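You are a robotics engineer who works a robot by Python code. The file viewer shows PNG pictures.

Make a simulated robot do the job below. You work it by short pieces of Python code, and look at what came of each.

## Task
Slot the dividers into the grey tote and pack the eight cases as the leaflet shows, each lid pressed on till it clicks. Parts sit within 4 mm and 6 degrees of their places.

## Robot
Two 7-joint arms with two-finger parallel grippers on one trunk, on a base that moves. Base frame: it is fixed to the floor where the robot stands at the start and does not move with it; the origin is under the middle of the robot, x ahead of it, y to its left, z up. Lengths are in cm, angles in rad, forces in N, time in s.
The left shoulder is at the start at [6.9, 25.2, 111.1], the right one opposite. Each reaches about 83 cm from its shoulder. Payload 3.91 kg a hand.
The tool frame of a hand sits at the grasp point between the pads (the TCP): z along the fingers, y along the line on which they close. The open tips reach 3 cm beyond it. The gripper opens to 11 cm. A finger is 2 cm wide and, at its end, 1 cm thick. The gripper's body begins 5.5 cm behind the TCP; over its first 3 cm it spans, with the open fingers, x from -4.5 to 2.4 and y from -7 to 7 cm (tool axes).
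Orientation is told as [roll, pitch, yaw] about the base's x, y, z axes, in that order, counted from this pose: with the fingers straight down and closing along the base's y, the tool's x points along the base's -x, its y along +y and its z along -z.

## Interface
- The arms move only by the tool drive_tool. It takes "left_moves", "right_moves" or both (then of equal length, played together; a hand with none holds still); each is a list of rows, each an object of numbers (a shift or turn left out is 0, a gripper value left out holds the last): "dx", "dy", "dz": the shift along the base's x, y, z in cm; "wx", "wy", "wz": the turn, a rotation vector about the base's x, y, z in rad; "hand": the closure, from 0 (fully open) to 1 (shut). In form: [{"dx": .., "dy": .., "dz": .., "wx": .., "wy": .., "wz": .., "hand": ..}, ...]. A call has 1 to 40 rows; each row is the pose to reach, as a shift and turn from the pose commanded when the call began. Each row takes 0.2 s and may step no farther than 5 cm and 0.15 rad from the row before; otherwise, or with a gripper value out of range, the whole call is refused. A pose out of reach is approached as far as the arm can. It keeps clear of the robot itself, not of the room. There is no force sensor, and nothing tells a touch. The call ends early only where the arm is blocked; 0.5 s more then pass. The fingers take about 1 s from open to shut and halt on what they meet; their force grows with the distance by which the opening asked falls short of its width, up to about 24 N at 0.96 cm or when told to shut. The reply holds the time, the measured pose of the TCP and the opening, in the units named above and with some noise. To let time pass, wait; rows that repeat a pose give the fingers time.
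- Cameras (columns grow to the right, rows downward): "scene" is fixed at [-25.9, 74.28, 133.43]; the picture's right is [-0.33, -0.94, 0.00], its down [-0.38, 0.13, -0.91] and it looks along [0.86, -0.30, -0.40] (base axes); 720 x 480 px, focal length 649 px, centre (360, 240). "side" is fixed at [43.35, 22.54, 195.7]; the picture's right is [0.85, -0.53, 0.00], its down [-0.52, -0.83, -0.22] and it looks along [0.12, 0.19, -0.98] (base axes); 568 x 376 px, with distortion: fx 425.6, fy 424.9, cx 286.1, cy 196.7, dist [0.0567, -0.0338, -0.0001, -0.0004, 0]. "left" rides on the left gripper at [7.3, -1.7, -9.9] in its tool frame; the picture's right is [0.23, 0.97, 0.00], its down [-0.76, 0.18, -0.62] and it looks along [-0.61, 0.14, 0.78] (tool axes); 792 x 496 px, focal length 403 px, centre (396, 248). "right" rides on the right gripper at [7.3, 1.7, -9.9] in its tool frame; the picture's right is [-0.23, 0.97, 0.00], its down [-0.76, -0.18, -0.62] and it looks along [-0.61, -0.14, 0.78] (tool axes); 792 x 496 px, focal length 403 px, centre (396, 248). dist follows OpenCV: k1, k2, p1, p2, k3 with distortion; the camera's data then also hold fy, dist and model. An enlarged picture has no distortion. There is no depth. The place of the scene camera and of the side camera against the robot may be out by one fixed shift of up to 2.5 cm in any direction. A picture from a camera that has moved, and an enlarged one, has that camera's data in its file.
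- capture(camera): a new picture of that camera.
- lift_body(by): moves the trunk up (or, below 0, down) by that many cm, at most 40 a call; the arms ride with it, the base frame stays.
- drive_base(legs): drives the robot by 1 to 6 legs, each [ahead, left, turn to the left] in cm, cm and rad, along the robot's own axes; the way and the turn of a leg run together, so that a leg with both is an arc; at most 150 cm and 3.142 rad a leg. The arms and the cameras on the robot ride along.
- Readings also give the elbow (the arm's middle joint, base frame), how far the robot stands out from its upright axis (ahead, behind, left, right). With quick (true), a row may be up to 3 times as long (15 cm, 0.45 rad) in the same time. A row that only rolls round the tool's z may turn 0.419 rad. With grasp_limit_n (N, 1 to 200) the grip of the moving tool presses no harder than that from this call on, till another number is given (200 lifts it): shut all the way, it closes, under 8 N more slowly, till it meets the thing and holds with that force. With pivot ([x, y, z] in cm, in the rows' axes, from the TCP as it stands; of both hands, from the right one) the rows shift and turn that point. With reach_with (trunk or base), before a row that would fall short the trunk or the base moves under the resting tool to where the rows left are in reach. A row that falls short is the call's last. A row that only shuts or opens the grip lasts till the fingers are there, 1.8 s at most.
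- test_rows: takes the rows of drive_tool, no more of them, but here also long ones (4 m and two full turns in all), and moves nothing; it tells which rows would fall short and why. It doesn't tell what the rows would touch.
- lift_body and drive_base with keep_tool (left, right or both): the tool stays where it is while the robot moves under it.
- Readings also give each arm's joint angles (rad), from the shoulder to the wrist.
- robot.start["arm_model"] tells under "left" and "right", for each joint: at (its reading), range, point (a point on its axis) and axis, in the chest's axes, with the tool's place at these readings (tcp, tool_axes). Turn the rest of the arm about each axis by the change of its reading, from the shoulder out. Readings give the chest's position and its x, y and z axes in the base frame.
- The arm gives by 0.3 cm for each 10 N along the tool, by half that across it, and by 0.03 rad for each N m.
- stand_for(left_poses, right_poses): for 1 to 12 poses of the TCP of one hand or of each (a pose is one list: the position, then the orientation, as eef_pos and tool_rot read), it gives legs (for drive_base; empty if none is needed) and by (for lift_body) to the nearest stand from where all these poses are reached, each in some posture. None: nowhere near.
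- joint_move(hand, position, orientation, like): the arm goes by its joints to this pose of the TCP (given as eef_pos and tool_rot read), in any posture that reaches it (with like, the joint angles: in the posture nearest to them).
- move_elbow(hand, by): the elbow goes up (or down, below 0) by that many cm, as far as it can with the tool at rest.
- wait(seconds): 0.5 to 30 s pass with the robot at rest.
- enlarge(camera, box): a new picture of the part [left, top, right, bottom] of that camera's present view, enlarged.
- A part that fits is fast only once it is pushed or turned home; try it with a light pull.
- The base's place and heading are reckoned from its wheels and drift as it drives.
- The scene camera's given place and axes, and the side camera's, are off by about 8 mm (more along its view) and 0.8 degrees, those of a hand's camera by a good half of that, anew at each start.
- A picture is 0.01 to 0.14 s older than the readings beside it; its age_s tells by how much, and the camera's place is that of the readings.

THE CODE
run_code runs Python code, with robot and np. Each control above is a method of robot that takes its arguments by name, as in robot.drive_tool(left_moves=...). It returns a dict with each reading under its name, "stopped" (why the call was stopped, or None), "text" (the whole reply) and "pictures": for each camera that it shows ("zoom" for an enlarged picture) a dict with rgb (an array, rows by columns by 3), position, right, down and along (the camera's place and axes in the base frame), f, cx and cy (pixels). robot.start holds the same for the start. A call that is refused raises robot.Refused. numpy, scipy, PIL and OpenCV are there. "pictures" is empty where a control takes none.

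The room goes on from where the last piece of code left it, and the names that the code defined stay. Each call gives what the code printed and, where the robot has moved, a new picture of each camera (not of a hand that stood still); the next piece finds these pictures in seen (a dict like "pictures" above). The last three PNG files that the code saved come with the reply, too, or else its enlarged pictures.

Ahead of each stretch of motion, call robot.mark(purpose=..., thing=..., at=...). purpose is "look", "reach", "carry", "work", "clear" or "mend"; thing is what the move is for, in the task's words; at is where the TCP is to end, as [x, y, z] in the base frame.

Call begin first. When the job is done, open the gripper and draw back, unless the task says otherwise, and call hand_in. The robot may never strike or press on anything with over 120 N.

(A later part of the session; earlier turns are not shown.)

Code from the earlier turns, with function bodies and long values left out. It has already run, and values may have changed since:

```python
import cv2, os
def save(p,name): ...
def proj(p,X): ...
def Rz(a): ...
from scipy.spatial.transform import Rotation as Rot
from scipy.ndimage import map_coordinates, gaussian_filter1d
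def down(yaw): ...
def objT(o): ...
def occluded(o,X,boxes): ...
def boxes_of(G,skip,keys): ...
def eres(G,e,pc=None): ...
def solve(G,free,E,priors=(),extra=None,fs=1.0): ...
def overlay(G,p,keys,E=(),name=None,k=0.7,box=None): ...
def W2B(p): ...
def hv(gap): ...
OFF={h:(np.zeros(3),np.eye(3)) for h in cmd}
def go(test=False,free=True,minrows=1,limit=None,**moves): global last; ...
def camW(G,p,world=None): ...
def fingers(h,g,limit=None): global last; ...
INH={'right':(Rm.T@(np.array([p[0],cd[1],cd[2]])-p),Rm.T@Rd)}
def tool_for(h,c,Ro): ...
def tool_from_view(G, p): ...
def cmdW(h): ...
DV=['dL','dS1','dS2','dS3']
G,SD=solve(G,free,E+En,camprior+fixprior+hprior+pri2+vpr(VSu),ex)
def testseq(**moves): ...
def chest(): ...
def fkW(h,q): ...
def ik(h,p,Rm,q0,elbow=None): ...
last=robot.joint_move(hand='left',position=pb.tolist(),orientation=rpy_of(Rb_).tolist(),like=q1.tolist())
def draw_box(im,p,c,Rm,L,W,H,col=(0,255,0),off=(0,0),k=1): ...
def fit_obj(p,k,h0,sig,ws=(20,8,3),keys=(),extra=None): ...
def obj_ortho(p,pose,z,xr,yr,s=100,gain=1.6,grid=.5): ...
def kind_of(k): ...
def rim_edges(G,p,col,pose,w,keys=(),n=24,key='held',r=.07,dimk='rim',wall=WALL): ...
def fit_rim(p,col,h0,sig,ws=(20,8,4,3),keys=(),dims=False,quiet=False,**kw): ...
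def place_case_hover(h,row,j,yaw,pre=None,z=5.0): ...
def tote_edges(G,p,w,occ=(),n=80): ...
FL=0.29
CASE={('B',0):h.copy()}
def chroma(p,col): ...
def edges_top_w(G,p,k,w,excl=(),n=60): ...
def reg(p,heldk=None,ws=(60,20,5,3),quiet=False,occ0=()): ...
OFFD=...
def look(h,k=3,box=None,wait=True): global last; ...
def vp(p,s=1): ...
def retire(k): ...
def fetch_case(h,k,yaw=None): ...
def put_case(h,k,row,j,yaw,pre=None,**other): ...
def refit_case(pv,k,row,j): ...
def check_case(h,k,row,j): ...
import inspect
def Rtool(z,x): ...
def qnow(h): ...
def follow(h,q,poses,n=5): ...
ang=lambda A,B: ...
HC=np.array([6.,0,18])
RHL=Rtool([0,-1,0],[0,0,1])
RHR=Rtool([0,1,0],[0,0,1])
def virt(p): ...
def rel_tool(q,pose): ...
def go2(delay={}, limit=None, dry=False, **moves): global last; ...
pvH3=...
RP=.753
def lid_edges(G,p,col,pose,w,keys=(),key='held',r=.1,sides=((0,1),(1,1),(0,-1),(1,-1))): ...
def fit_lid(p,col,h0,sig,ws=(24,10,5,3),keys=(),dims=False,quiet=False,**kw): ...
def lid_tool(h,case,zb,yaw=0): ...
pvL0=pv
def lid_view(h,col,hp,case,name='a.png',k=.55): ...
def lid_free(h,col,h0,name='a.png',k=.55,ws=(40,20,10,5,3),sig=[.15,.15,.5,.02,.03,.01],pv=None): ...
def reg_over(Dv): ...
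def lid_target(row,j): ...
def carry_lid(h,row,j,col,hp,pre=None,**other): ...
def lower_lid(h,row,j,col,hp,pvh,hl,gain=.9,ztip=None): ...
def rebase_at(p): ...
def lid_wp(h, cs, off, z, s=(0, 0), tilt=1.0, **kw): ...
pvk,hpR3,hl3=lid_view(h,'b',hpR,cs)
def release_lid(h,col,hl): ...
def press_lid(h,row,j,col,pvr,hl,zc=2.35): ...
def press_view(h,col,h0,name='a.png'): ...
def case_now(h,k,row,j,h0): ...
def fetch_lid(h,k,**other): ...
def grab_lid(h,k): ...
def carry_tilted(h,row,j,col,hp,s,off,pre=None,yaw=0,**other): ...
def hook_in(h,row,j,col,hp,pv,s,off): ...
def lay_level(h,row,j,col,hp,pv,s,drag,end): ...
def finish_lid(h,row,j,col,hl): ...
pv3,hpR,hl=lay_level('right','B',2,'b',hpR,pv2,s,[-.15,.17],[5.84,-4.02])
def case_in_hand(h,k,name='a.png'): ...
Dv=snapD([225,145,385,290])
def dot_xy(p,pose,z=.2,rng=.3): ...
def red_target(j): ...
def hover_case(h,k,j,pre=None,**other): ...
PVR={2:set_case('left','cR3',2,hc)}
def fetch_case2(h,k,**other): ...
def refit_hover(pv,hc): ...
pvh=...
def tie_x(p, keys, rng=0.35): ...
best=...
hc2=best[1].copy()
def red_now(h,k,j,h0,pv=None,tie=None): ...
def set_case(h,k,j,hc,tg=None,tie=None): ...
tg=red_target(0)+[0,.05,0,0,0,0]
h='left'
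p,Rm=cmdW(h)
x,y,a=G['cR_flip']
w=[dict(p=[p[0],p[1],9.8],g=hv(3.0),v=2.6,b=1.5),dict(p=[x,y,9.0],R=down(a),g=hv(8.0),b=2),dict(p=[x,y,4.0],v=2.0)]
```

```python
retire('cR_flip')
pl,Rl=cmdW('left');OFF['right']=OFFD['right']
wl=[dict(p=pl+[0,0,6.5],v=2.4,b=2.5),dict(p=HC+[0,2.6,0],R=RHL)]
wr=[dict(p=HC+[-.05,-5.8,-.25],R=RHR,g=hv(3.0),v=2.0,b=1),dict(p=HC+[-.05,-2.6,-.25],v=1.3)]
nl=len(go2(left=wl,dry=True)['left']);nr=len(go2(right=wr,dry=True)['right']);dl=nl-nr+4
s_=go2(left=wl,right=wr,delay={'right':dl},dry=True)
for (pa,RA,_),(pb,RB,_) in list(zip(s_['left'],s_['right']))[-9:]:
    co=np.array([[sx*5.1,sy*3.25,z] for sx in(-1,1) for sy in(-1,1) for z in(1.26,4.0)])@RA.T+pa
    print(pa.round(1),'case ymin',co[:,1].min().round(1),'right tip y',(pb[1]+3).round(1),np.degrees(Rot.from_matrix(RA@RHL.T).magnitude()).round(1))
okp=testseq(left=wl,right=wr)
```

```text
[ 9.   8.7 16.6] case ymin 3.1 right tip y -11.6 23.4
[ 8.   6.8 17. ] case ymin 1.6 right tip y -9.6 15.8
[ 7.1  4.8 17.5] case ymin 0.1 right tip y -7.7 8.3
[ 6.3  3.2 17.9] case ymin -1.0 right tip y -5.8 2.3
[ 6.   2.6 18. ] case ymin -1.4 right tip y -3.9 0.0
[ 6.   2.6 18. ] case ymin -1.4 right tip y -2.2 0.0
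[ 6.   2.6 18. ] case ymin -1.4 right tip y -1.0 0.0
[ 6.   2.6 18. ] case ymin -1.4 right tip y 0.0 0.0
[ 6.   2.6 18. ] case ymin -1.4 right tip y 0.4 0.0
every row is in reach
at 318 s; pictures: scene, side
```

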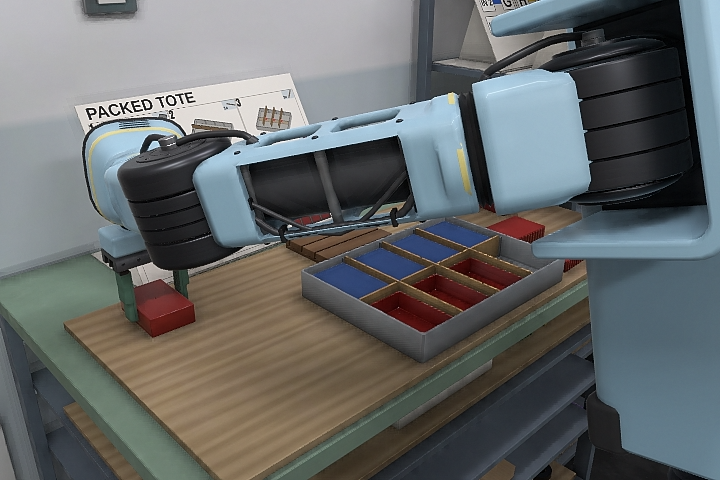

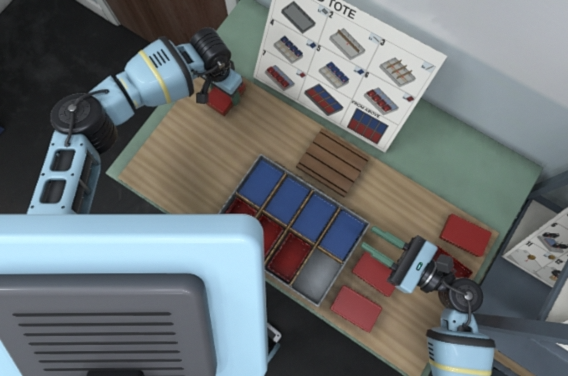

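```python
robot.mark(purpose='carry',thing='upside-down red case (hand-over to turn it)',at=W2B(HC+[0,2.6,0]).tolist())
if go2(left=wl,right=wr,delay={'right':dl+1}):
    fingers('right',hv(4.45))
    if 3.85<last['right_finger_gap']<4.15:
        robot.mark(purpose='clear',thing='red case',at=W2B(HC+[0,9,0]).tolist())
        fingers('left',hv(8.2))
    pv,hc=case_in_hand('right','cR_flip')
```

```text
rows 25 t 323.5 chest [19.35, 20.75, 123.61]
left act W [ 5.662  2.476 17.884] rpy [ 86.76  89.84 176.87] act-cmd [-0.238 -0.094 -0.086] [0.01 0.16 0.11] gap 6.37 q [0.941, 0.705, -0.948, 1.808, -0.752, 0.677, -1.398]
right act W [ 5.873 -2.646 17.803] rpy [ 11.16  89.79 -78.67] act-cmd [-0.107 -0.126  0.033] [-0.21 -0.04  0.17] gap 3.1 q [0.991, 0.599, -0.979, 1.716, -0.784, 0.747, -1.389]
right act W [ 5.897 -2.809 17.691] rpy [ 44.56  89.65 -45.24] act-cmd [-0.083 -0.289 -0.079] [-0.25 -0.24  0.2 ] gap 3.99 q [0.991, 0.599, -0.979, 1.717, -0.782, 0.75, -1.389]
left act W [ 5.655  2.435 17.82 ] rpy [ 119.95   89.82 -150.15] act-cmd [-0.245 -0.135 -0.15 ] [-0.09  0.15 -0.1 ] gap 8.21 q [0.942, 0.703, -0.948, 1.805, -0.75, 0.684, -1.4]
in hand [-0.237 -0.011 -4.143] [ 0.12 -0.19  0.31] [(21, -0.1), (9, 0.3), (24, -0.0), (10, 0.1)]
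at 330 s; pictures: scene, right, left, side, a.png
```

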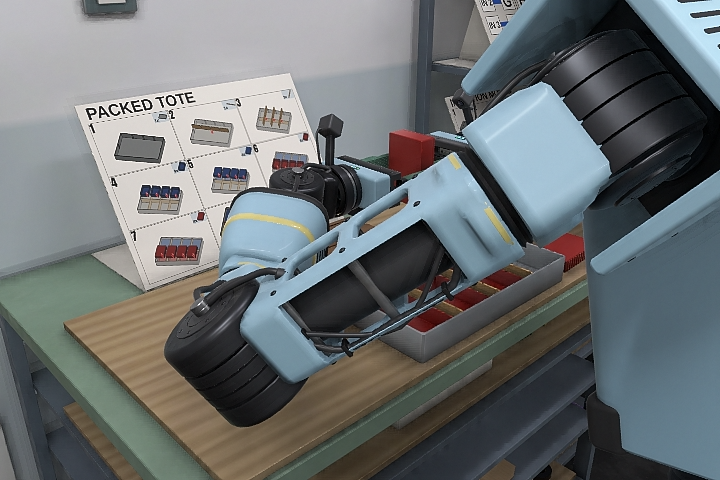

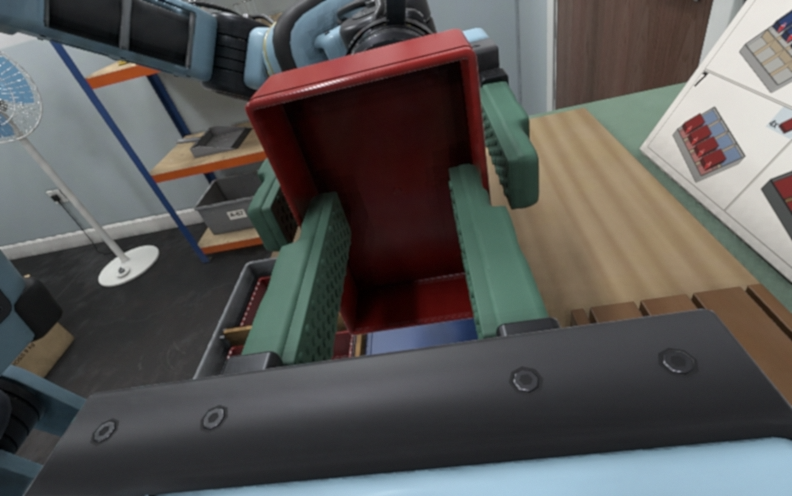

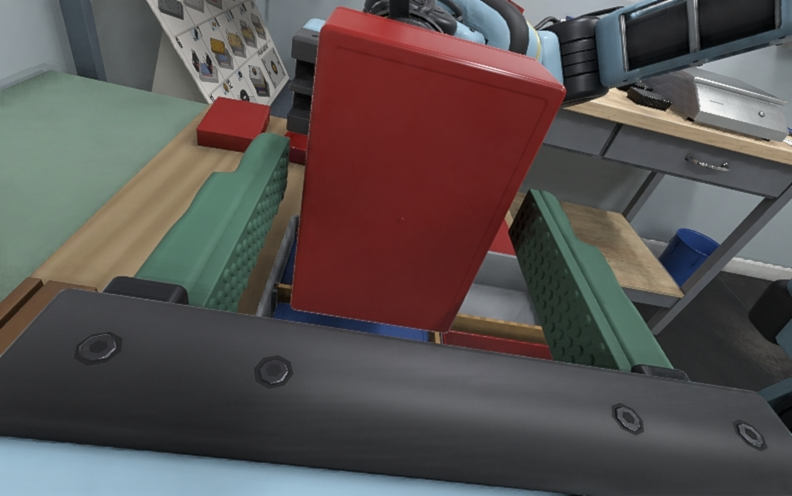

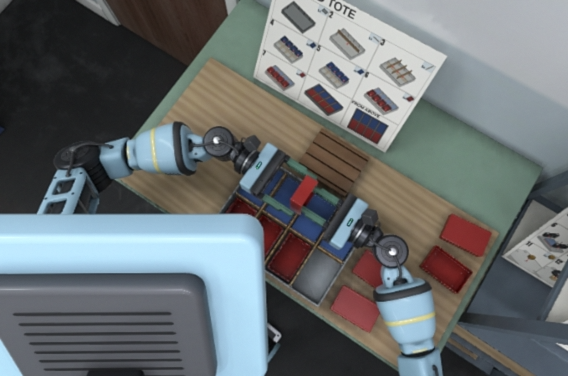

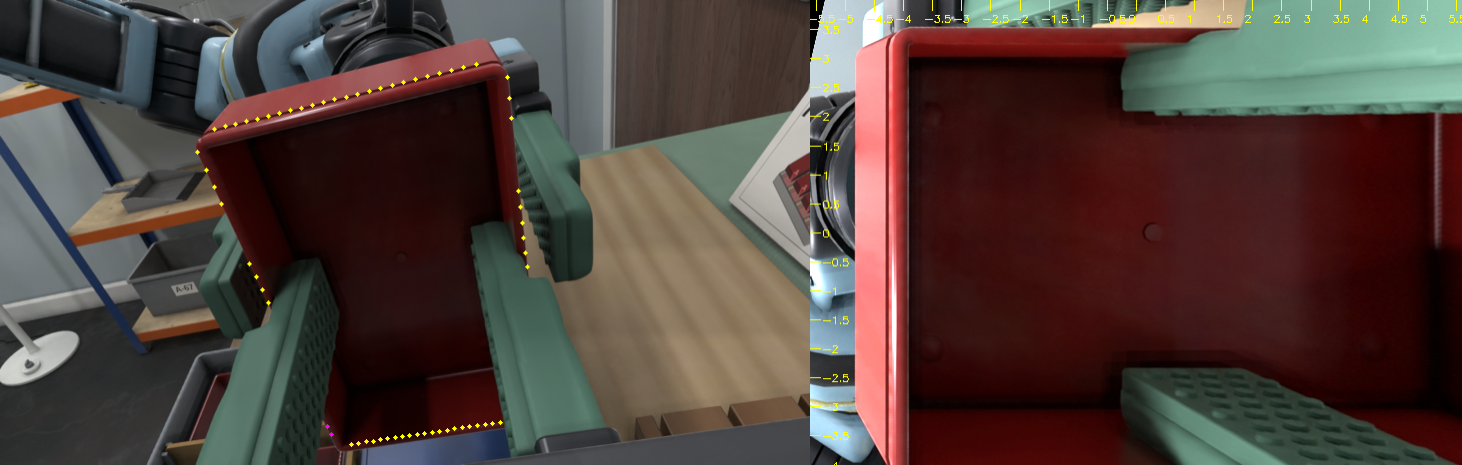

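```python
q=virt(pv);h0=hc.copy();h0[0]+=.31;h0[3:]=0
hc,Eh=fit_rim(q,'r',h0,[.1,.1,.1,.003,.003,.004],ws=(6,4,3));print(dot_xy(q,hc));INH['right']=rel_tool(q,hc)
p,Rm=cmdW('right');tg=red_target(3);pt,Rt=tool_for('right',[tg[0],tg[1],FL+.7],Rz(tg[5]))
pre=[dict(p=p+[0,-2.5,0],b=2.0),dict(p=pt+[.5,.5,8.2],R=Rt,b=2.5)]
if abs(dot_xy(q,hc)[0])<.08:
    pvh,hc=hover_case('right','cR_flip',3,pre=pre,left=[dict(p=HC+[0,9,0],v=2.2)]);hc2=refit_hover(pvh,hc)
```

```text
rim [ 0.072 -0.014 -4.175] [0.06 0.23 0.29] [10.169  6.453  2.74 ] [((0, 1, np.False_), 21, np.float64(0.0)), ((1, 1, np.False_), 9, np.float64(0.0)), ((0, -1, np.True_), 24, np.float64(0.0)), ((1, -1, np.False_), 10, np.float64(0.1))]
[0. 0.]
every row is in reach
rows 22 t 334.5 chest [19.35, 20.75, 123.6]
right act W [ -5.794 -12.13    5.034] rpy [-0.26 -0.01 -0.47] act-cmd [-0.02 -0.21 -0.15] [-0.2   0.22  0.01] gap 3.99 q [1.468, 0.599, -1.595, 2.162, -1.936, 1.553, -1.6]
left act W [ 5.809  8.939 18.029] rpy [ 116.41   89.82 -153.87] act-cmd [-0.091 -0.031  0.059] [-0.08  0.16 -0.28] gap 8.21 q [0.866, 0.822, -0.834, 1.801, -0.656, 0.817, -1.468]
reg [-0.121  0.063  0.079 -0.     0.    -0.003] sd [0.021 0.011 0.011 0.001 0.001 0.001] [('dL', 12, -0.9), ('dS2', 8, -1.9), ('dS2', 16, -0.3), ('dS3', 26, -0.4), ('dS3', 21, -0.6), ('tote', 31, 0.2)] 
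tool [ -5.916 -12.083   5.135] [-0.24 -0.03 -0.68]
case [ -5.832 -12.106   0.96 ] [-0.18  0.2  -0.39] dot [-0.02  0.01] target [ -5.716 -12.019]
rim [ -5.852 -12.101   0.978] [-0.1   0.27 -0.34] [10.169  6.453  2.74 ] [((0, 1, np.False_), 21, np.float64(-0.0)), ((1, 1, np.False_), 11, np.float64(0.0)), ((0, -1, np.True_), 24, np.float64(0.0)), ((1, -1, np.False_), 13, np.float64(-0.1))]
dot [-0.02  0.  ]
at 335 s; pictures: scene, right, left, side, a.png
```

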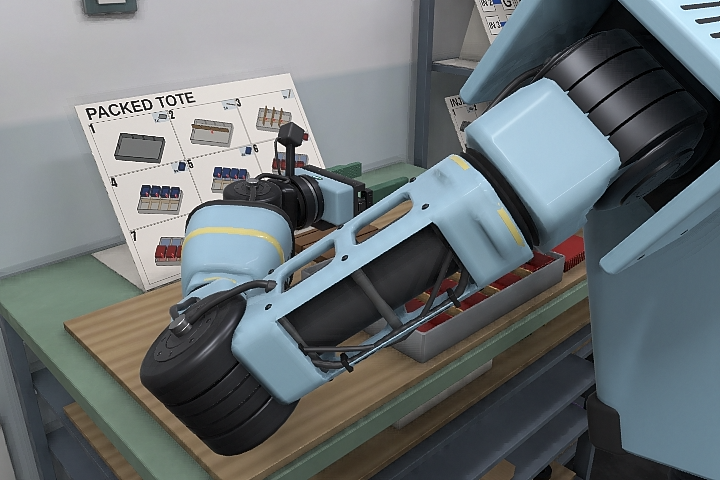

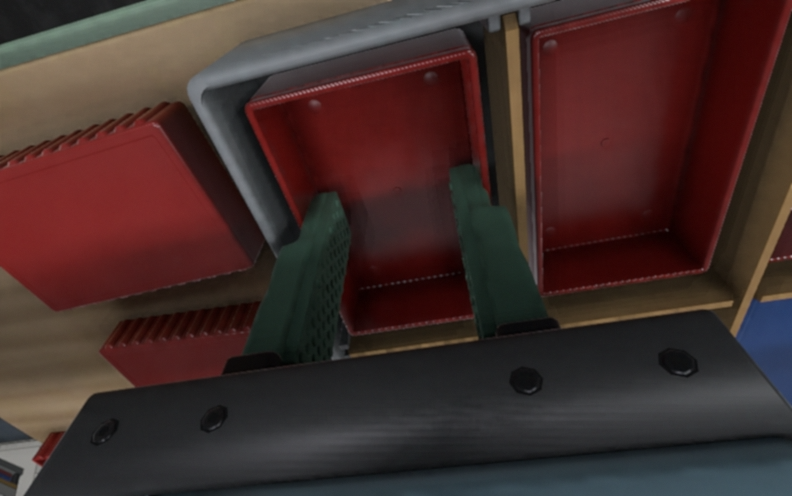

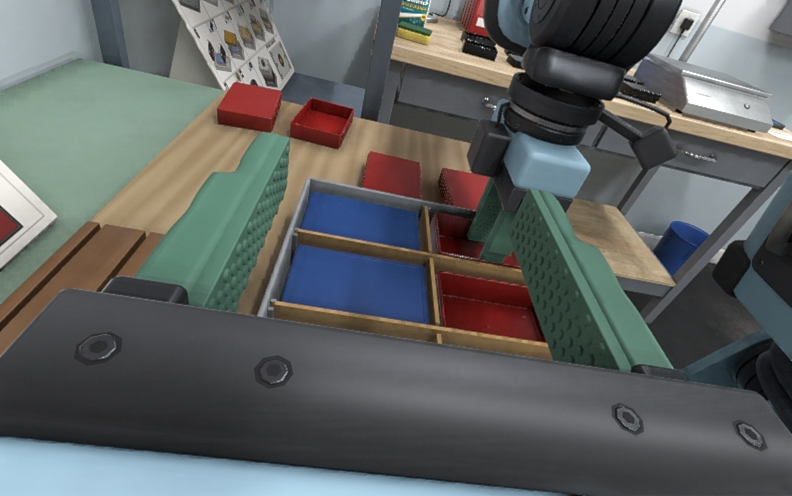

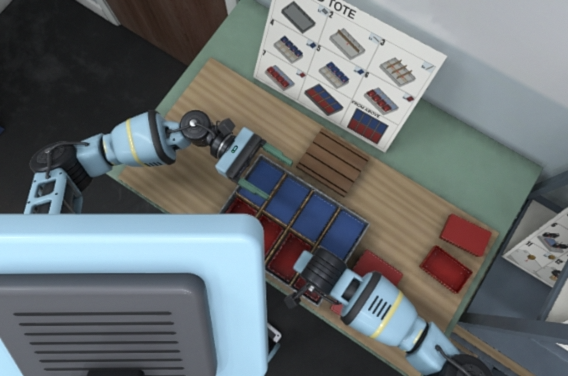

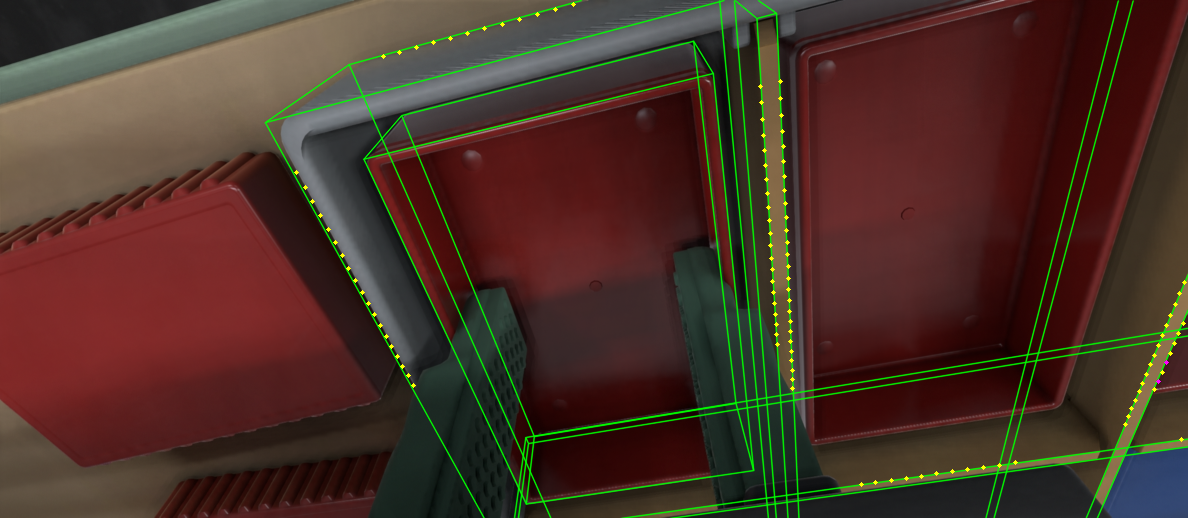

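```python
print(dot_xy(pvh,CASE[('R',2)]))
PVR[3]=set_case('right','cR_flip',3,hc2)
print('R2 dot here',dot_xy(PVR[3],CASE[('R',2)]))
ims=[obj_ortho(pp,[0,yc,0,0,0,0],3.95,(-12.3,-10.3),(-1,1),s=170,gain=2.4,grid=.25) for pp,yc in((PVR[3],-8.02),(PVR[2],0.03),(PVR[1],8.13),(Dv,-8.02))]
save(np.hstack(ims),'b.png')
```

```text
[-0.03  0.01]
rows 5 t 336.1 chest [19.36, 20.75, 123.6]
right act W [ -5.653 -12.006   4.391] rpy [-0.25  0.   -0.46] act-cmd [ 0.019 -0.152 -0.045] [-0.18  0.23  0.02] gap 3.99 q [1.457, 0.592, -1.604, 2.147, -1.951, 1.543, -1.606]
right act W [ -5.717 -11.953   4.381] rpy [-0.21 -0.   -0.5 ] act-cmd [-0.045 -0.099 -0.055] [-0.14  0.23 -0.03] gap 2.98 q [1.457, 0.59, -1.604, 2.149, -1.951, 1.545, -1.602]
reg [-0.108  0.139  0.071 -0.     0.001 -0.002] sd [0.02  0.01  0.011 0.001 0.001 0.001] [('dS2', 6, -1.6), ('dS2', 11, -0.6), ('dS3', 30, -0.4), ('dS3', 30, -0.5), ('tote', 33, -0.0)] 
tool [ -5.835 -11.83    4.447] [-0.23  0.04 -0.59]
rim [ -5.7   -11.921   0.267] -0.36 by dot [ -5.709 -11.919] target [ -5.716 -12.019] [(17, 0.3), (10, -0.2), (24, 0.1), (11, -0.4)]
R2 dot here [-0.04  0.01]
at 337 s; pictures: scene, right, side, a.png, b.png
```

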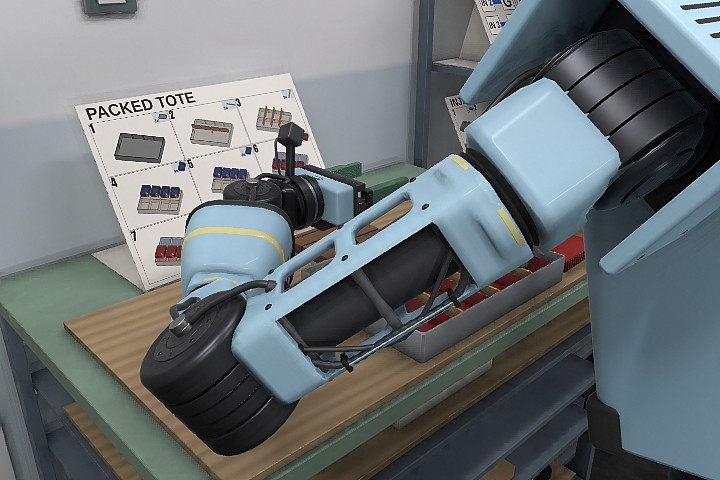

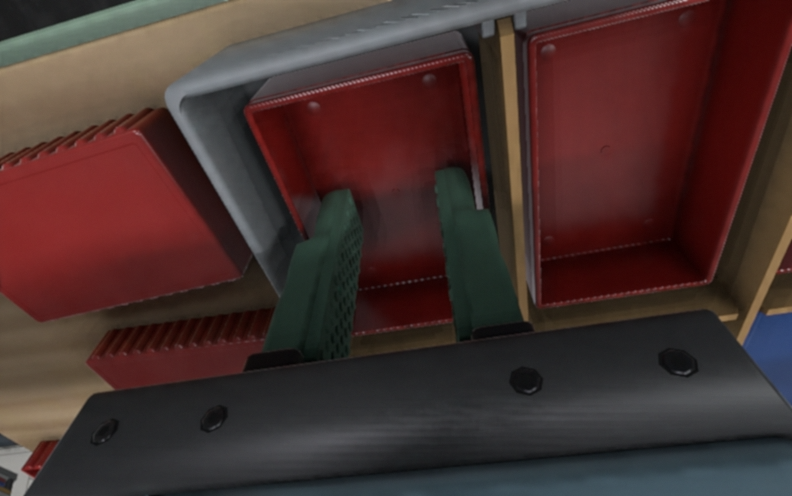

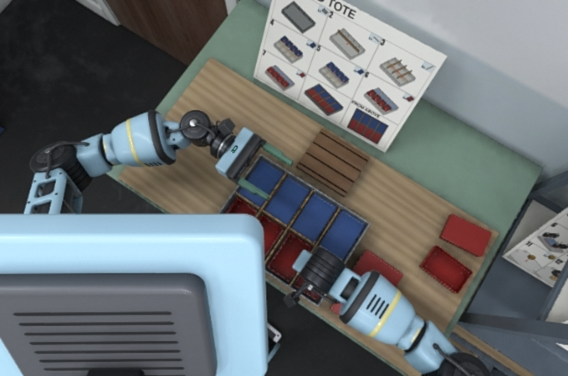

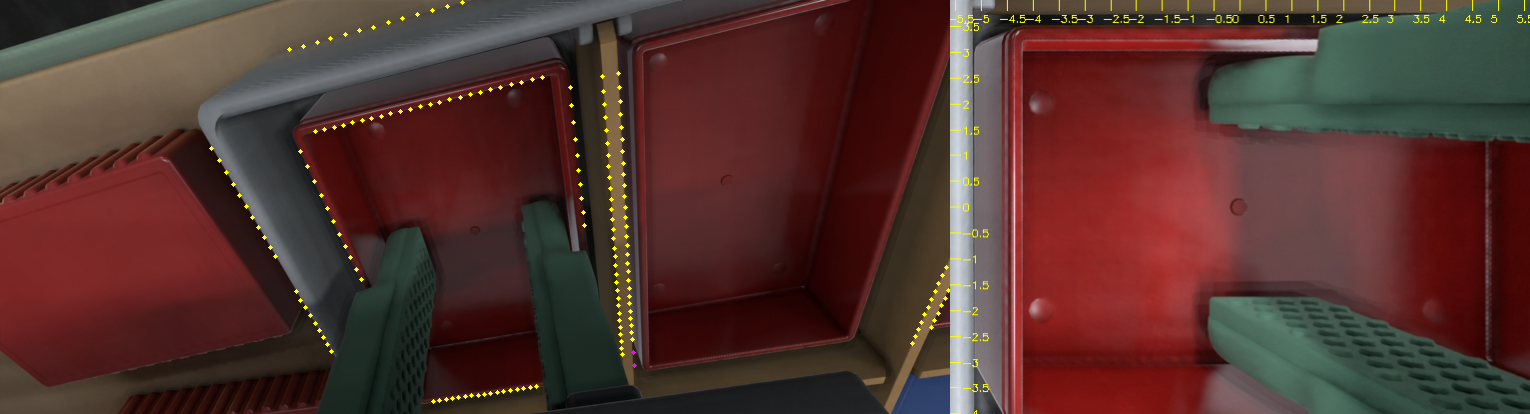

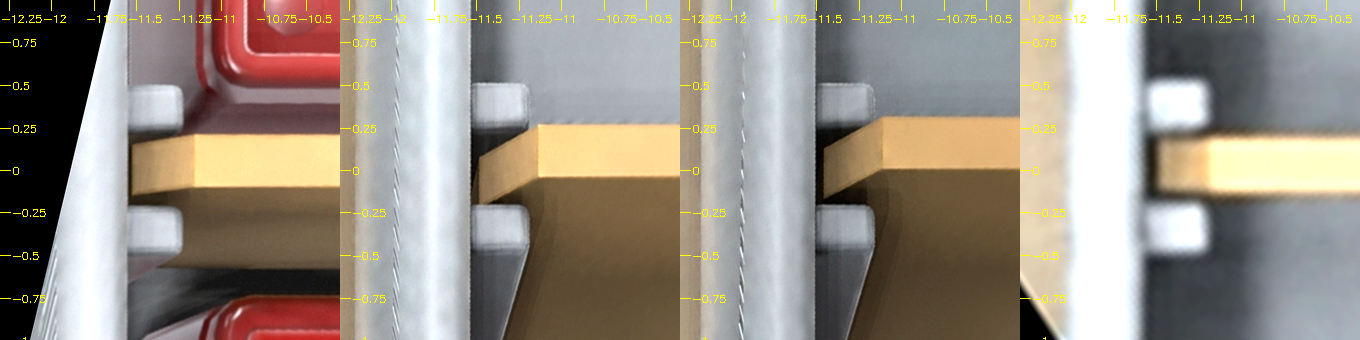

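```python
h='right';OFF[h]=OFFD[h];p,Rm=cmdW(h);x,y,a=G['lR_flip'];a-=np.pi
robot.mark(purpose='reach',thing='upside-down red lid',at=W2B([x,y,3.7]).tolist())
w=[dict(p=[p[0],p[1],9.6],g=hv(3.0),v=2.6,b=1.5),dict(p=[x,y,8.4],R=down(a),g=hv(3.4),b=2),dict(p=[x,y,3.7],v=2.0)]
if testseq(right=w) and go(right=w):
    fingers(h,hv(4.9));retire('lR_flip')
    if 4.4<last['right_finger_gap']<4.65:
        pr,Rr_=cmdW('right');yr=-1.4
        wr=[dict(p=pr+[0,0,6.0],v=2.4,b=2.5),dict(p=HC+[0,yr,0],R=RHR)]
        wl=[dict(p=HC+[-.08,yr+6.35+1.3,0],v=1.0)]
        nr=len(go2(right=wr,dry=True)['right'])
        robot.mark(purpose='carry',thing='upside-down red lid (hand-over to turn it)',at=W2B(HC+[0,yr,0]).tolist())
        if testseq(right=wr,left=wl) and go2(right=wr,left=wl,delay={'left':nr-5}):
            pv=look('left',box=[190,0,640,350]);q=virt(pv)
            hpL,Eh=fit_lid(q,'r',[0,0,-3.9-2.056,0,0,0],[.3,.3,.2,.005,.005,.01],ws=(36,20,10,5,3))
            overlay(G,q,[],Eh,name='a.png',k=.7)
```

```text
every row is in reach
rows 18 t 341.3 chest [19.34, 20.75, 123.62]
right act W [ 13.076 -37.719   3.682] rpy [ -0.31   0.09 -95.22] act-cmd [-0.084 -0.146 -0.038] [ 0.12  0.3  -0.06] gap 3.46 q [1.461, 0.864, -1.414, 1.4, -1.777, 1.421, -0.984]
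right act W [ 13.078 -37.719   3.672] rpy [ -0.31   0.09 -95.22] act-cmd [-0.083 -0.146 -0.048] [ 0.12  0.3  -0.06] gap 4.54 q [1.461, 0.864, -1.414, 1.4, -1.777, 1.421, -0.983]
every row is in reach
rows 16 t 345.4 chest [19.37, 20.69, 123.72]
right act W [ 6.123 -1.604 17.92 ] rpy [98.27 89.87  8.44] act-cmd [ 0.093 -0.284 -0.1  ] [ 0.02 -0.13  0.17] gap 4.54 q [0.932, 0.532, -0.888, 1.712, -0.906, 0.787, -1.307]
left act W [ 5.851  6.298 17.966] rpy [ 105.49   89.8  -164.75] act-cmd [ 0.031  0.078 -0.004] [-0.05  0.19 -0.24] gap 8.21 q [0.892, 0.768, -0.874, 1.801, -0.703, 0.766, -1.435]
lid top centre [ 0.204 -0.042 -4.172] [-0.11  1.   -0.23] [10.61   6.62   2.056] [((0, 1, False), 20, 0.1, 0.2), ((1, 1, False), 12, -0.2, 0.9), ((0, -1, True), 16, 0.1, 0.2), ((1, -1, False), 12, -0.2, 0.2)]
at 346 s; pictures: scene, right, left, side, a.png
```

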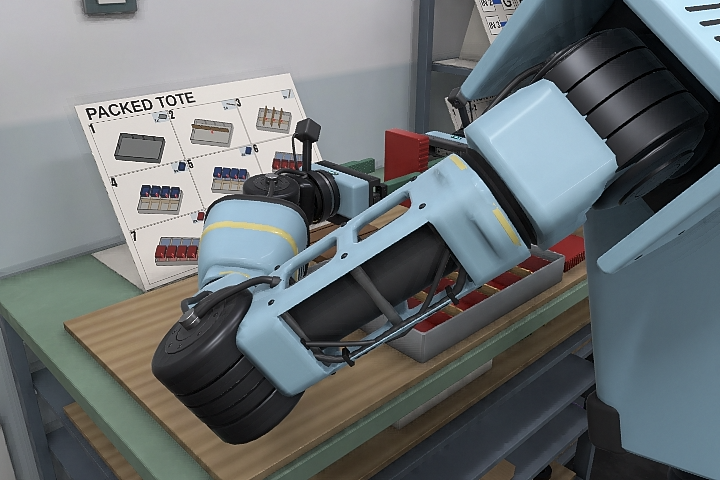

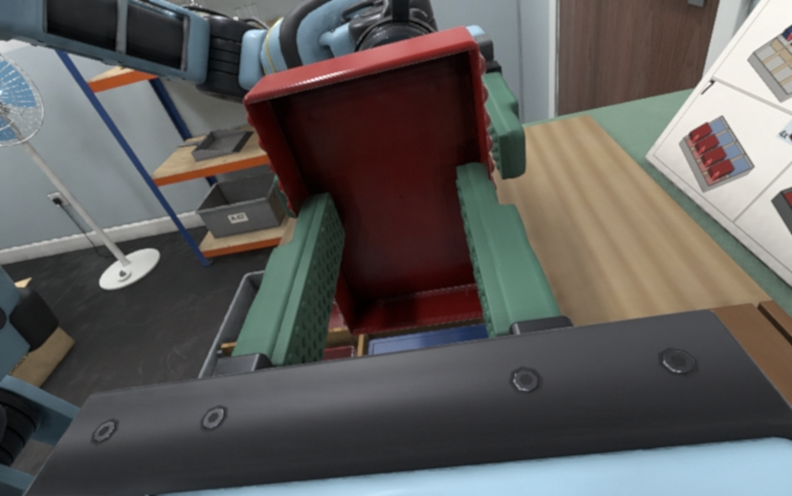

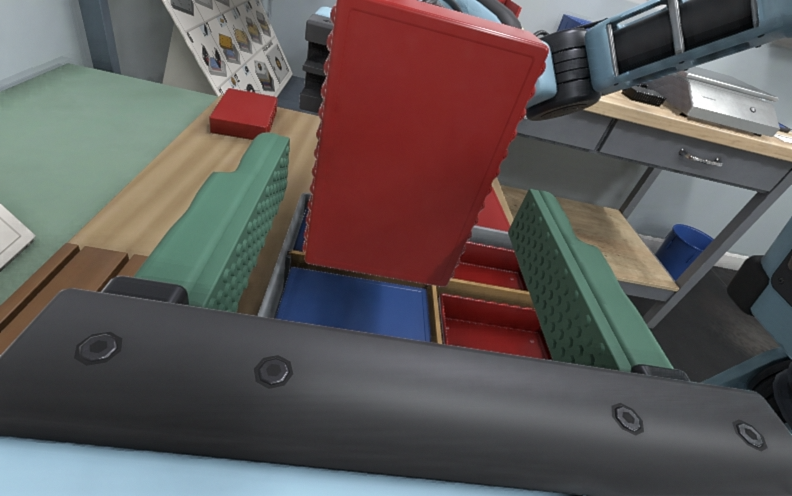

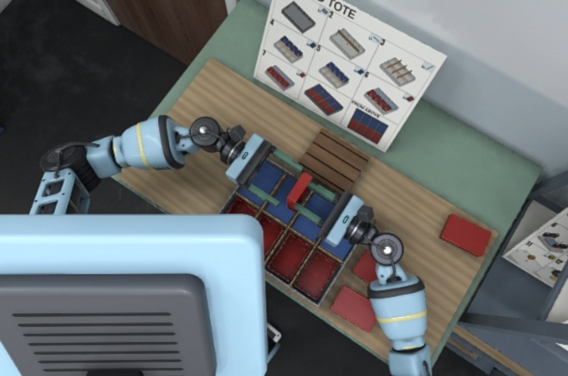

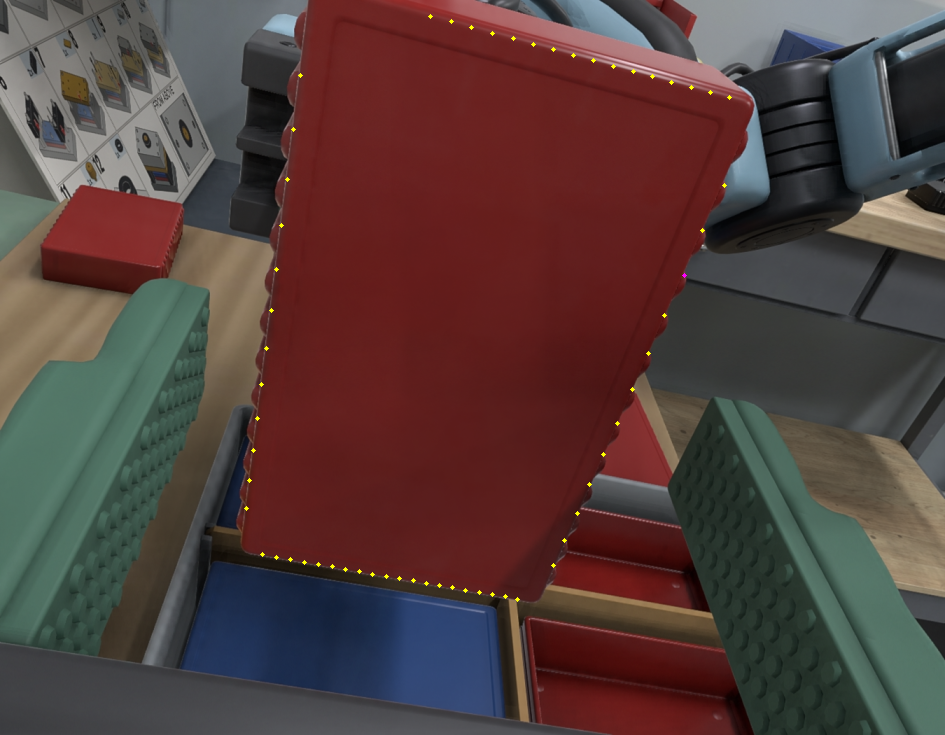

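```python
pvH4=pv
def rib_phase(p,pose,col,xr=(-4.89,4.89)):
    pc=camW(G,p);Rm,c=objT(pose);xs=np.arange(xr[0],xr[1],.01);out=[]
    for sg in(1,-1):
        pr=0
        for y in(3.37,3.39,3.41):
            uv=proj(pc,np.stack([xs,np.full(len(xs),sg*y),np.full(len(xs),2.056-.2)],1)@Rm.T+c)
            pr=pr+map_coordinates(chroma(p,col),[uv[:,1],uv[:,0]],order=1,mode='nearest')
        pr=pr-gaussian_filter1d(pr,60);z=(pr*np.exp(2j*np.pi*xs/RP)*np.hanning(len(xs))**.3).sum();out.append(round(float(np.angle(z)/2/np.pi*RP),3))
    return out
qb=virt(pvH3);hb,_=fit_lid(qb,'b',[.07,.09,-3.9-2.056,0,0,0],[.2,.2,.2,.005,.005,.01])
print('blue',rib_phase(qb,hb,'b'),rib_phase(qb,hb,'b',(-4.89,-1.1)))
hr,Eh=fit_lid(q,'r',[.1,-.04,-4.1-2.056,0,0,0],[.3,.3,.2,.002,.002,.01],ws=(8,5,3),sides=((0,1),(1,1),(1,-1)))
print('red',rib_phase(q,hr,'r'),rib_phase(q,hr,'r',(-4.89,-1.1)))
save(np.vstack([obj_ortho(a,b,2.056,(-5.8,-1),(1,3.8),s=220,gain=1.7,grid=.25) for a,b in((qb,hb),(q,hr))]),'a.png')
```

```text
lid top centre [ 0.06   0.108 -3.91 ] [-0.15  0.09 -0.08] [10.61   6.62   2.056] [((0, 1, False), 20, -0.1, 0.1), ((1, 1, False), 12, 0.5, 0.6), ((0, -1, True), 17, 0.1, 0.3), ((1, -1, False), 12, 0.2, 0.4)]
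blue [0.013, -0.08] [-0.025, -0.079]
lid top centre [ 0.129 -0.046 -4.178] [-0.07  0.07 -0.21] [10.61   6.62   2.056] [((0, 1, False), 20, -0.0, 0.2), ((1, 1, False), 12, -0.2, 0.7), ((1, -1, False), 12, 0.0, 0.2)]
red [-0.039, -0.032] [-0.052, -0.08]
at 346 s; pictures: a.png
```

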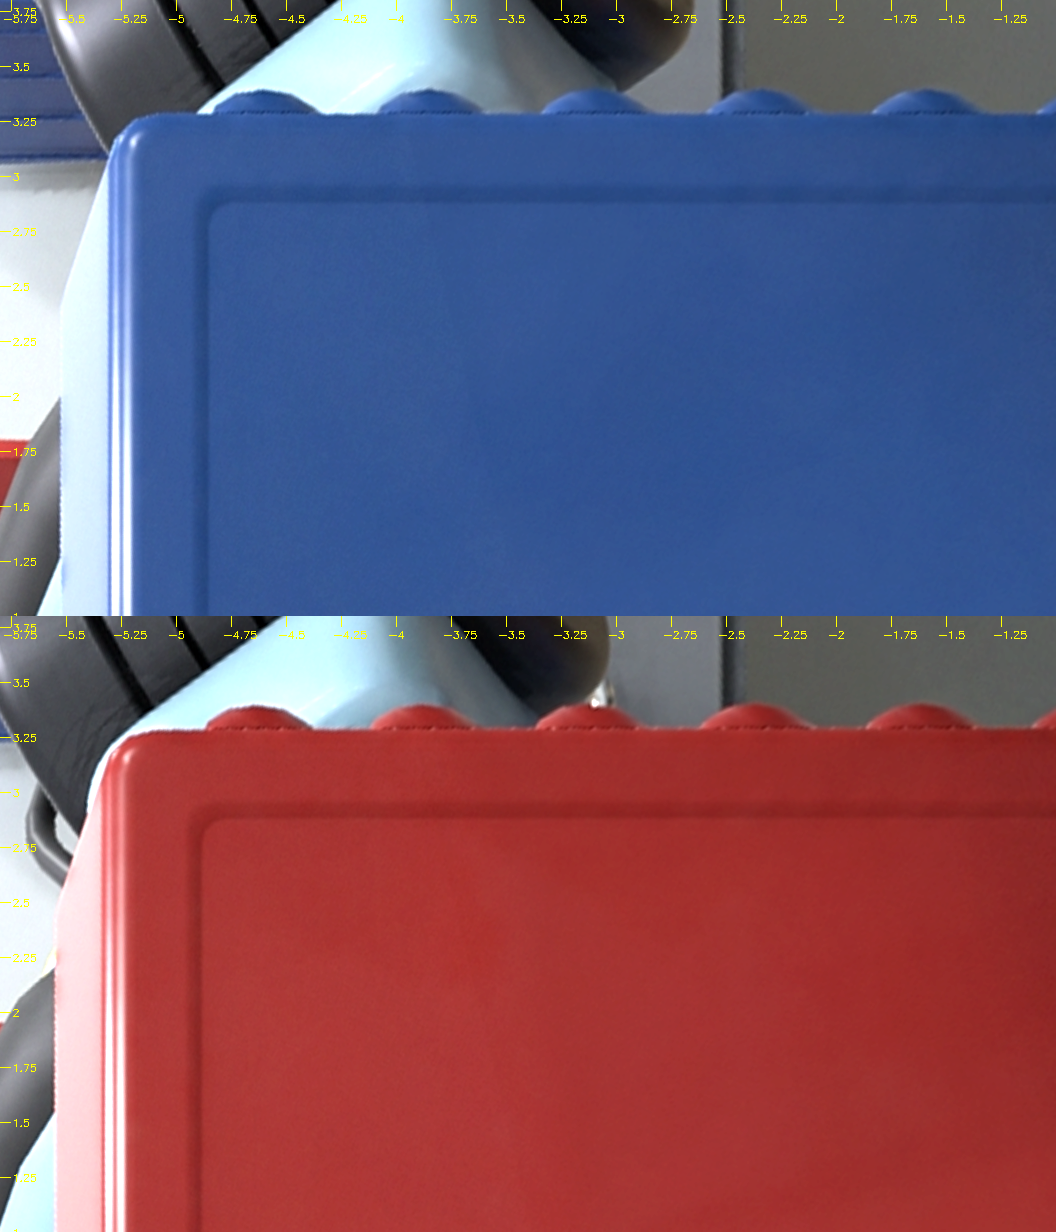

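```python
def groove_edge(G,p,pose,w,keys=(),key='held'):
    d=G['dim_top'];Rm,c=objT(pose);pc=camW(G,p);cl=(pc['position']-c)@Rm;sg=np.sign(cl[0]);n=20
    Ds=np.zeros((n,12));Ds[:,0]=sg*.5;Ds[:,1]=np.linspace(-.38,.38,n);Ds[:,2]=1;Ds[:,3]=-sg*.42;Ds[:,7]=1;Ds[:,9]=sg
    X=(Ds[:,:3]*d+Ds[:,3:6])@Rm.T+c;a=proj(pc,X);t=proj(pc,X+Rm[:,1]*.05)-a;t/=np.linalg.norm(t,axis=1,keepdims=True);nn=np.stack([t[:,1],-t[:,0]],1)
    nn*=np.sign((nn*(proj(pc,X+sg*Rm[:,0]*.05)-a)).sum(1))[:,None];s_=np.arange(-w-12,w+12.01,.5);img=chroma(p,'l');pr=0
    for k in range(-8,9,2):
        u=a[:,None]+nn[:,None]*s_[None,:,None]+t[:,None]*k;pr=pr+map_coordinates(img,[u[...,1],u[...,0]],order=1,mode='nearest')/9
    g=gaussian_filter1d(pr,6,axis=1,order=2);gg=g.copy();gg[:,:24]=-9;gg[:,-24:]=-9;i=gg.argmax(1);r=np.arange(n);y0,y1,y2=g[r,i-1],g[r,i],g[r,i+1]
    ok=(y1>=y0)&(y1>=y2)&(y1>1e-4)&(a[:,1]>14);q_=a+nn*(s_[i]+.5*np.clip(.5*(y0-y2)/np.minimum(y0-2*y1+y2,-1e-12),-1,1))[:,None]
    if keys: ok&=~occluded(pc['position'],X,boxes_of(G,None,keys))
    return [dict(p=p,k='top',key=key,Ds=Ds[ok],q=q_[ok],n=nn[ok],side='groove')] if ok.sum()>3 else []
fit_lid0=fit_lid
def fit_lid(p,col,h0,sig,ws=(24,10,5,3),keys=(),quiet=False,**kw):
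    G['held']=np.array(h0,float);pc=camW(G,p);Rm,c=objT(G['held']);sg=int(np.sign(((pc['position']-c)@Rm)[0]));sides=((0,-sg),(1,1),(1,-1))
    for i,w in enumerate(tuple(ws)+(3,)):
        Eh=lid_edges(G,p,col,G['held'],w,keys,sides=sides);s2=np.array(sig,float)
        if i>0 or w<=12: Eh+=groove_edge(G,p,G['held'],min(max(w,6)*2,18) if i<len(ws) else 5,keys)
        else: s2[4]=min(s2[4],.003)
        H,SD=solve(G,['held'],Eh,[('held',np.array(h0,float),s2)],fs=max(1.5,w/5));G['held']=H['held']
    Rm,c=objT(G['held'])
    if not quiet: print('lid top centre',c+Rm[:,2]*G['dim_top'][2],np.degrees(G['held'][3:]).round(2),[(e['side'] if e['side']=='groove' else e['side'][:2],len(e['q']),float(np.median(eres(G,e)).round(1)),float(np.std(eres(G,e)).round(1))) for e in Eh])
    return G['held'].copy(),Eh
for pp,z in((pvH3,-3.9),(pvL0,-2.6),(pvk,-2.6),(pv3,-2.5)):
    qq=virt(pp);a,_=fit_lid0(qq,'b',[0,0,z-2.056,0,0,0],[.2,.2,.2,.008,.008,.01]);b,_=fit_lid(qq,'b',[0,0,z-2.056,0,0,0],[.2,.2,.2,.008,.008,.01])
hpL,Eh=fit_lid(q,'r',[0,0,-4.0-2.056,0,0,0],[.3,.3,.2,.005,.005,.01],ws=(36,20,10,5,3))
overlay(G,q,[],Eh,name='a.png',k=.6)
```

```text
lid top centre [ 0.152  0.116 -3.878] [-0.13  1.46 -0.13] [10.61   6.62   2.056] [((0, 1, False), 20, 0.0, 0.1), ((1, 1, False), 12, -0.2, 0.9), ((0, -1, True), 15, 0.0, 0.2), ((1, -1, False), 12, -0.1, 0.1)]
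lid top centre [ 0.064  0.108 -3.911] [-0.17  0.13 -0.09] [((0, 1), 20, -0.1, 0.1), ((1, 1), 12, 0.4, 0.6), ((1, -1), 12, 0.2, 0.4), ('groove', 20, -0.0, 0.1)]
lid top centre [ 0.058 -0.024 -2.576] [-0.15  0.47 -0.15] [10.61   6.62   2.056] [((0, 1, False), 20, -0.1, 0.1), ((1, 1, False), 10, 0.8, 1.1), ((0, -1, True), 19, -0.0, 0.1), ((1, -1, False), 12, 0.1, 0.6)]
lid top centre [ 0.058 -0.026 -2.595] [-0.11  0.27 -0.12] [((0, 1), 20, -0.1, 0.1), ((1, 1), 10, 0.8, 1.4), ((1, -1), 12, 0.1, 0.5), ('groove', 20, -0.0, 0.1)]
lid top centre [-0.096  0.008 -2.583] [0.12 0.42 0.3 ] [10.61   6.62   2.056] [((0, 1, False), 20, -0.1, 0.1), ((1, 1, False), 12, 0.1, 0.6), ((0, -1, True), 20, -0.0, 0.1), ((1, -1, False), 9, 0.7, 0.9)]
lid top centre [-0.328  0.003 -2.524] [-0.11 -1.36  0.16] [((0, 1), 20, -0.1, 0.1), ((1, 1), 12, -0.0, 0.7), ((1, -1), 5, 0.7, 1.2), ('groove', 20, 0.1, 0.5)]
lid top centre [-0.107  0.01  -2.498] [ 0.2   0.5  -0.11] [10.61   6.62   2.056] [((0, 1, False), 20, -0.1, 0.1), ((1, 1, False), 12, 0.1, 0.7), ((0, -1, True), 20, -0.0, 0.1), ((1, -1, False), 11, 0.2, 0.4)]
lid top centre [-0.346  0.005 -2.426] [ 0.04 -1.19 -0.22] [((0, 1), 20, -0.1, 0.1), ((1, 1), 12, -0.2, 0.7), ((1, -1), 5, 0.6, 1.1), ('groove', 20, 0.1, 0.5)]
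lid top centre [ 0.105 -0.045 -4.164] [-0.22 -0.03 -0.21] [((0, 1), 20, -0.1, 0.1), ((1, 1), 12, -0.1, 0.8), ((1, -1), 12, 0.2, 0.2), ('groove', 20, -0.0, 0.1)]
at 346 s; pictures: a.png
```

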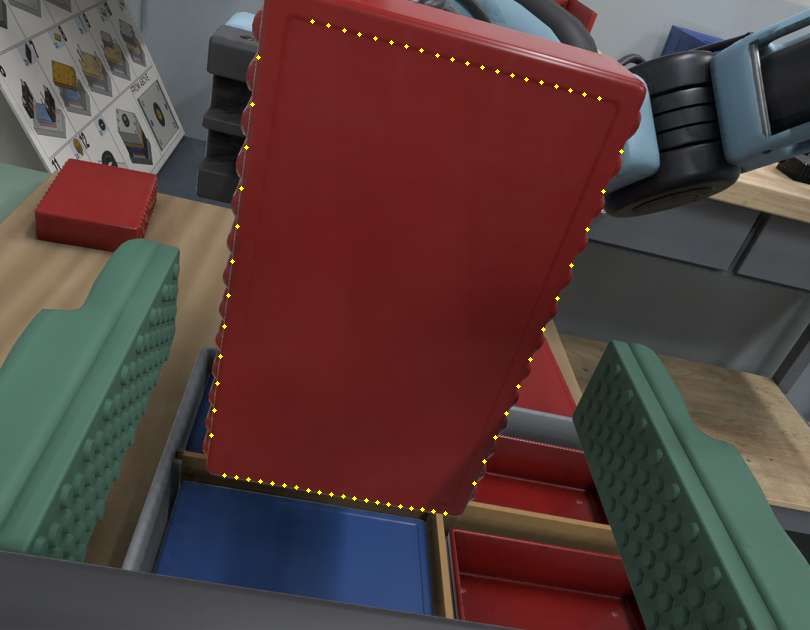

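```python
src=inspect.getsource(fit_lid).replace("min(max(w,6)*2,18) if i<len(ws) else 5","(12 if w>=10 else 7) if i<len(ws) else 5");exec(src)
for pp,x0,z in((pvk,-.09,-2.58),(pv3,-.1,-2.5)):
    b,_=fit_lid(virt(pp),'b',[x0+.04,0,z-2.056,0,0,0],[.08,.08,.08,.01,.02,.004],ws=(12,5,3))
p,Rm=cmdW('left');tgt=p+Rm@np.array([-.05,-.04,4.164-2.59])
robot.mark(purpose='reach',thing='red lid (take it over from the right hand)',at=W2B(tgt).tolist())
go(left=[dict(p=tgt,v=.8)])
fingers('left',hv(6.15))
pv=look('left',box=[190,0,660,370],wait=False);q=virt(pv)
hpL,Eh=fit_lid(q,'r',[.06,.0,-2.58-2.056,0,0,0],[.2,.2,.2,.005,.005,.01],ws=(16,10,5,3))
overlay(G,q,[],Eh,name='a.png',k=.6)
```

```text
lid top centre [-0.105  0.008 -2.576] [0.11 0.41 0.28] [((0, 1), 20, -0.1, 0.1), ((1, 1), 12, 0.1, 0.6), ((1, -1), 10, 0.3, 1.1), ('groove', 20, -0.0, 0.1)]
lid top centre [-0.115  0.01  -2.495] [ 0.23  0.45 -0.1 ] [((0, 1), 20, -0.1, 0.1), ((1, 1), 12, 0.1, 0.7), ((1, -1), 11, 0.3, 0.5), ('groove', 20, -0.0, 0.1)]
rows 4 t 347.2 chest [19.37, 20.7, 123.72]
left act W [ 5.698  4.586 17.826] rpy [ 120.56   89.86 -149.66] act-cmd [-0.162 -0.06  -0.094] [-0.07  0.12 -0.22] gap 8.21 q [0.904, 0.737, -0.899, 1.801, -0.731, 0.735, -1.419]
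left act W [ 5.629  4.734 17.845] rpy [ 88.58  89.83 178.56] act-cmd [-0.231  0.088 -0.075] [ 0.    0.17 -0.01] gap 6.94 q [0.904, 0.737, -0.899, 1.803, -0.731, 0.731, -1.417]
lid top centre [-0.048 -0.02  -2.562] [-0.25  0.02 -0.24] [((0, 1), 20, -0.1, 0.1), ((1, 1), 12, 0.0, 1.0), ((1, -1), 12, 0.2, 0.4), ('groove', 20, -0.0, 0.1)]
at 348 s; pictures: scene, left, side, a.png
```

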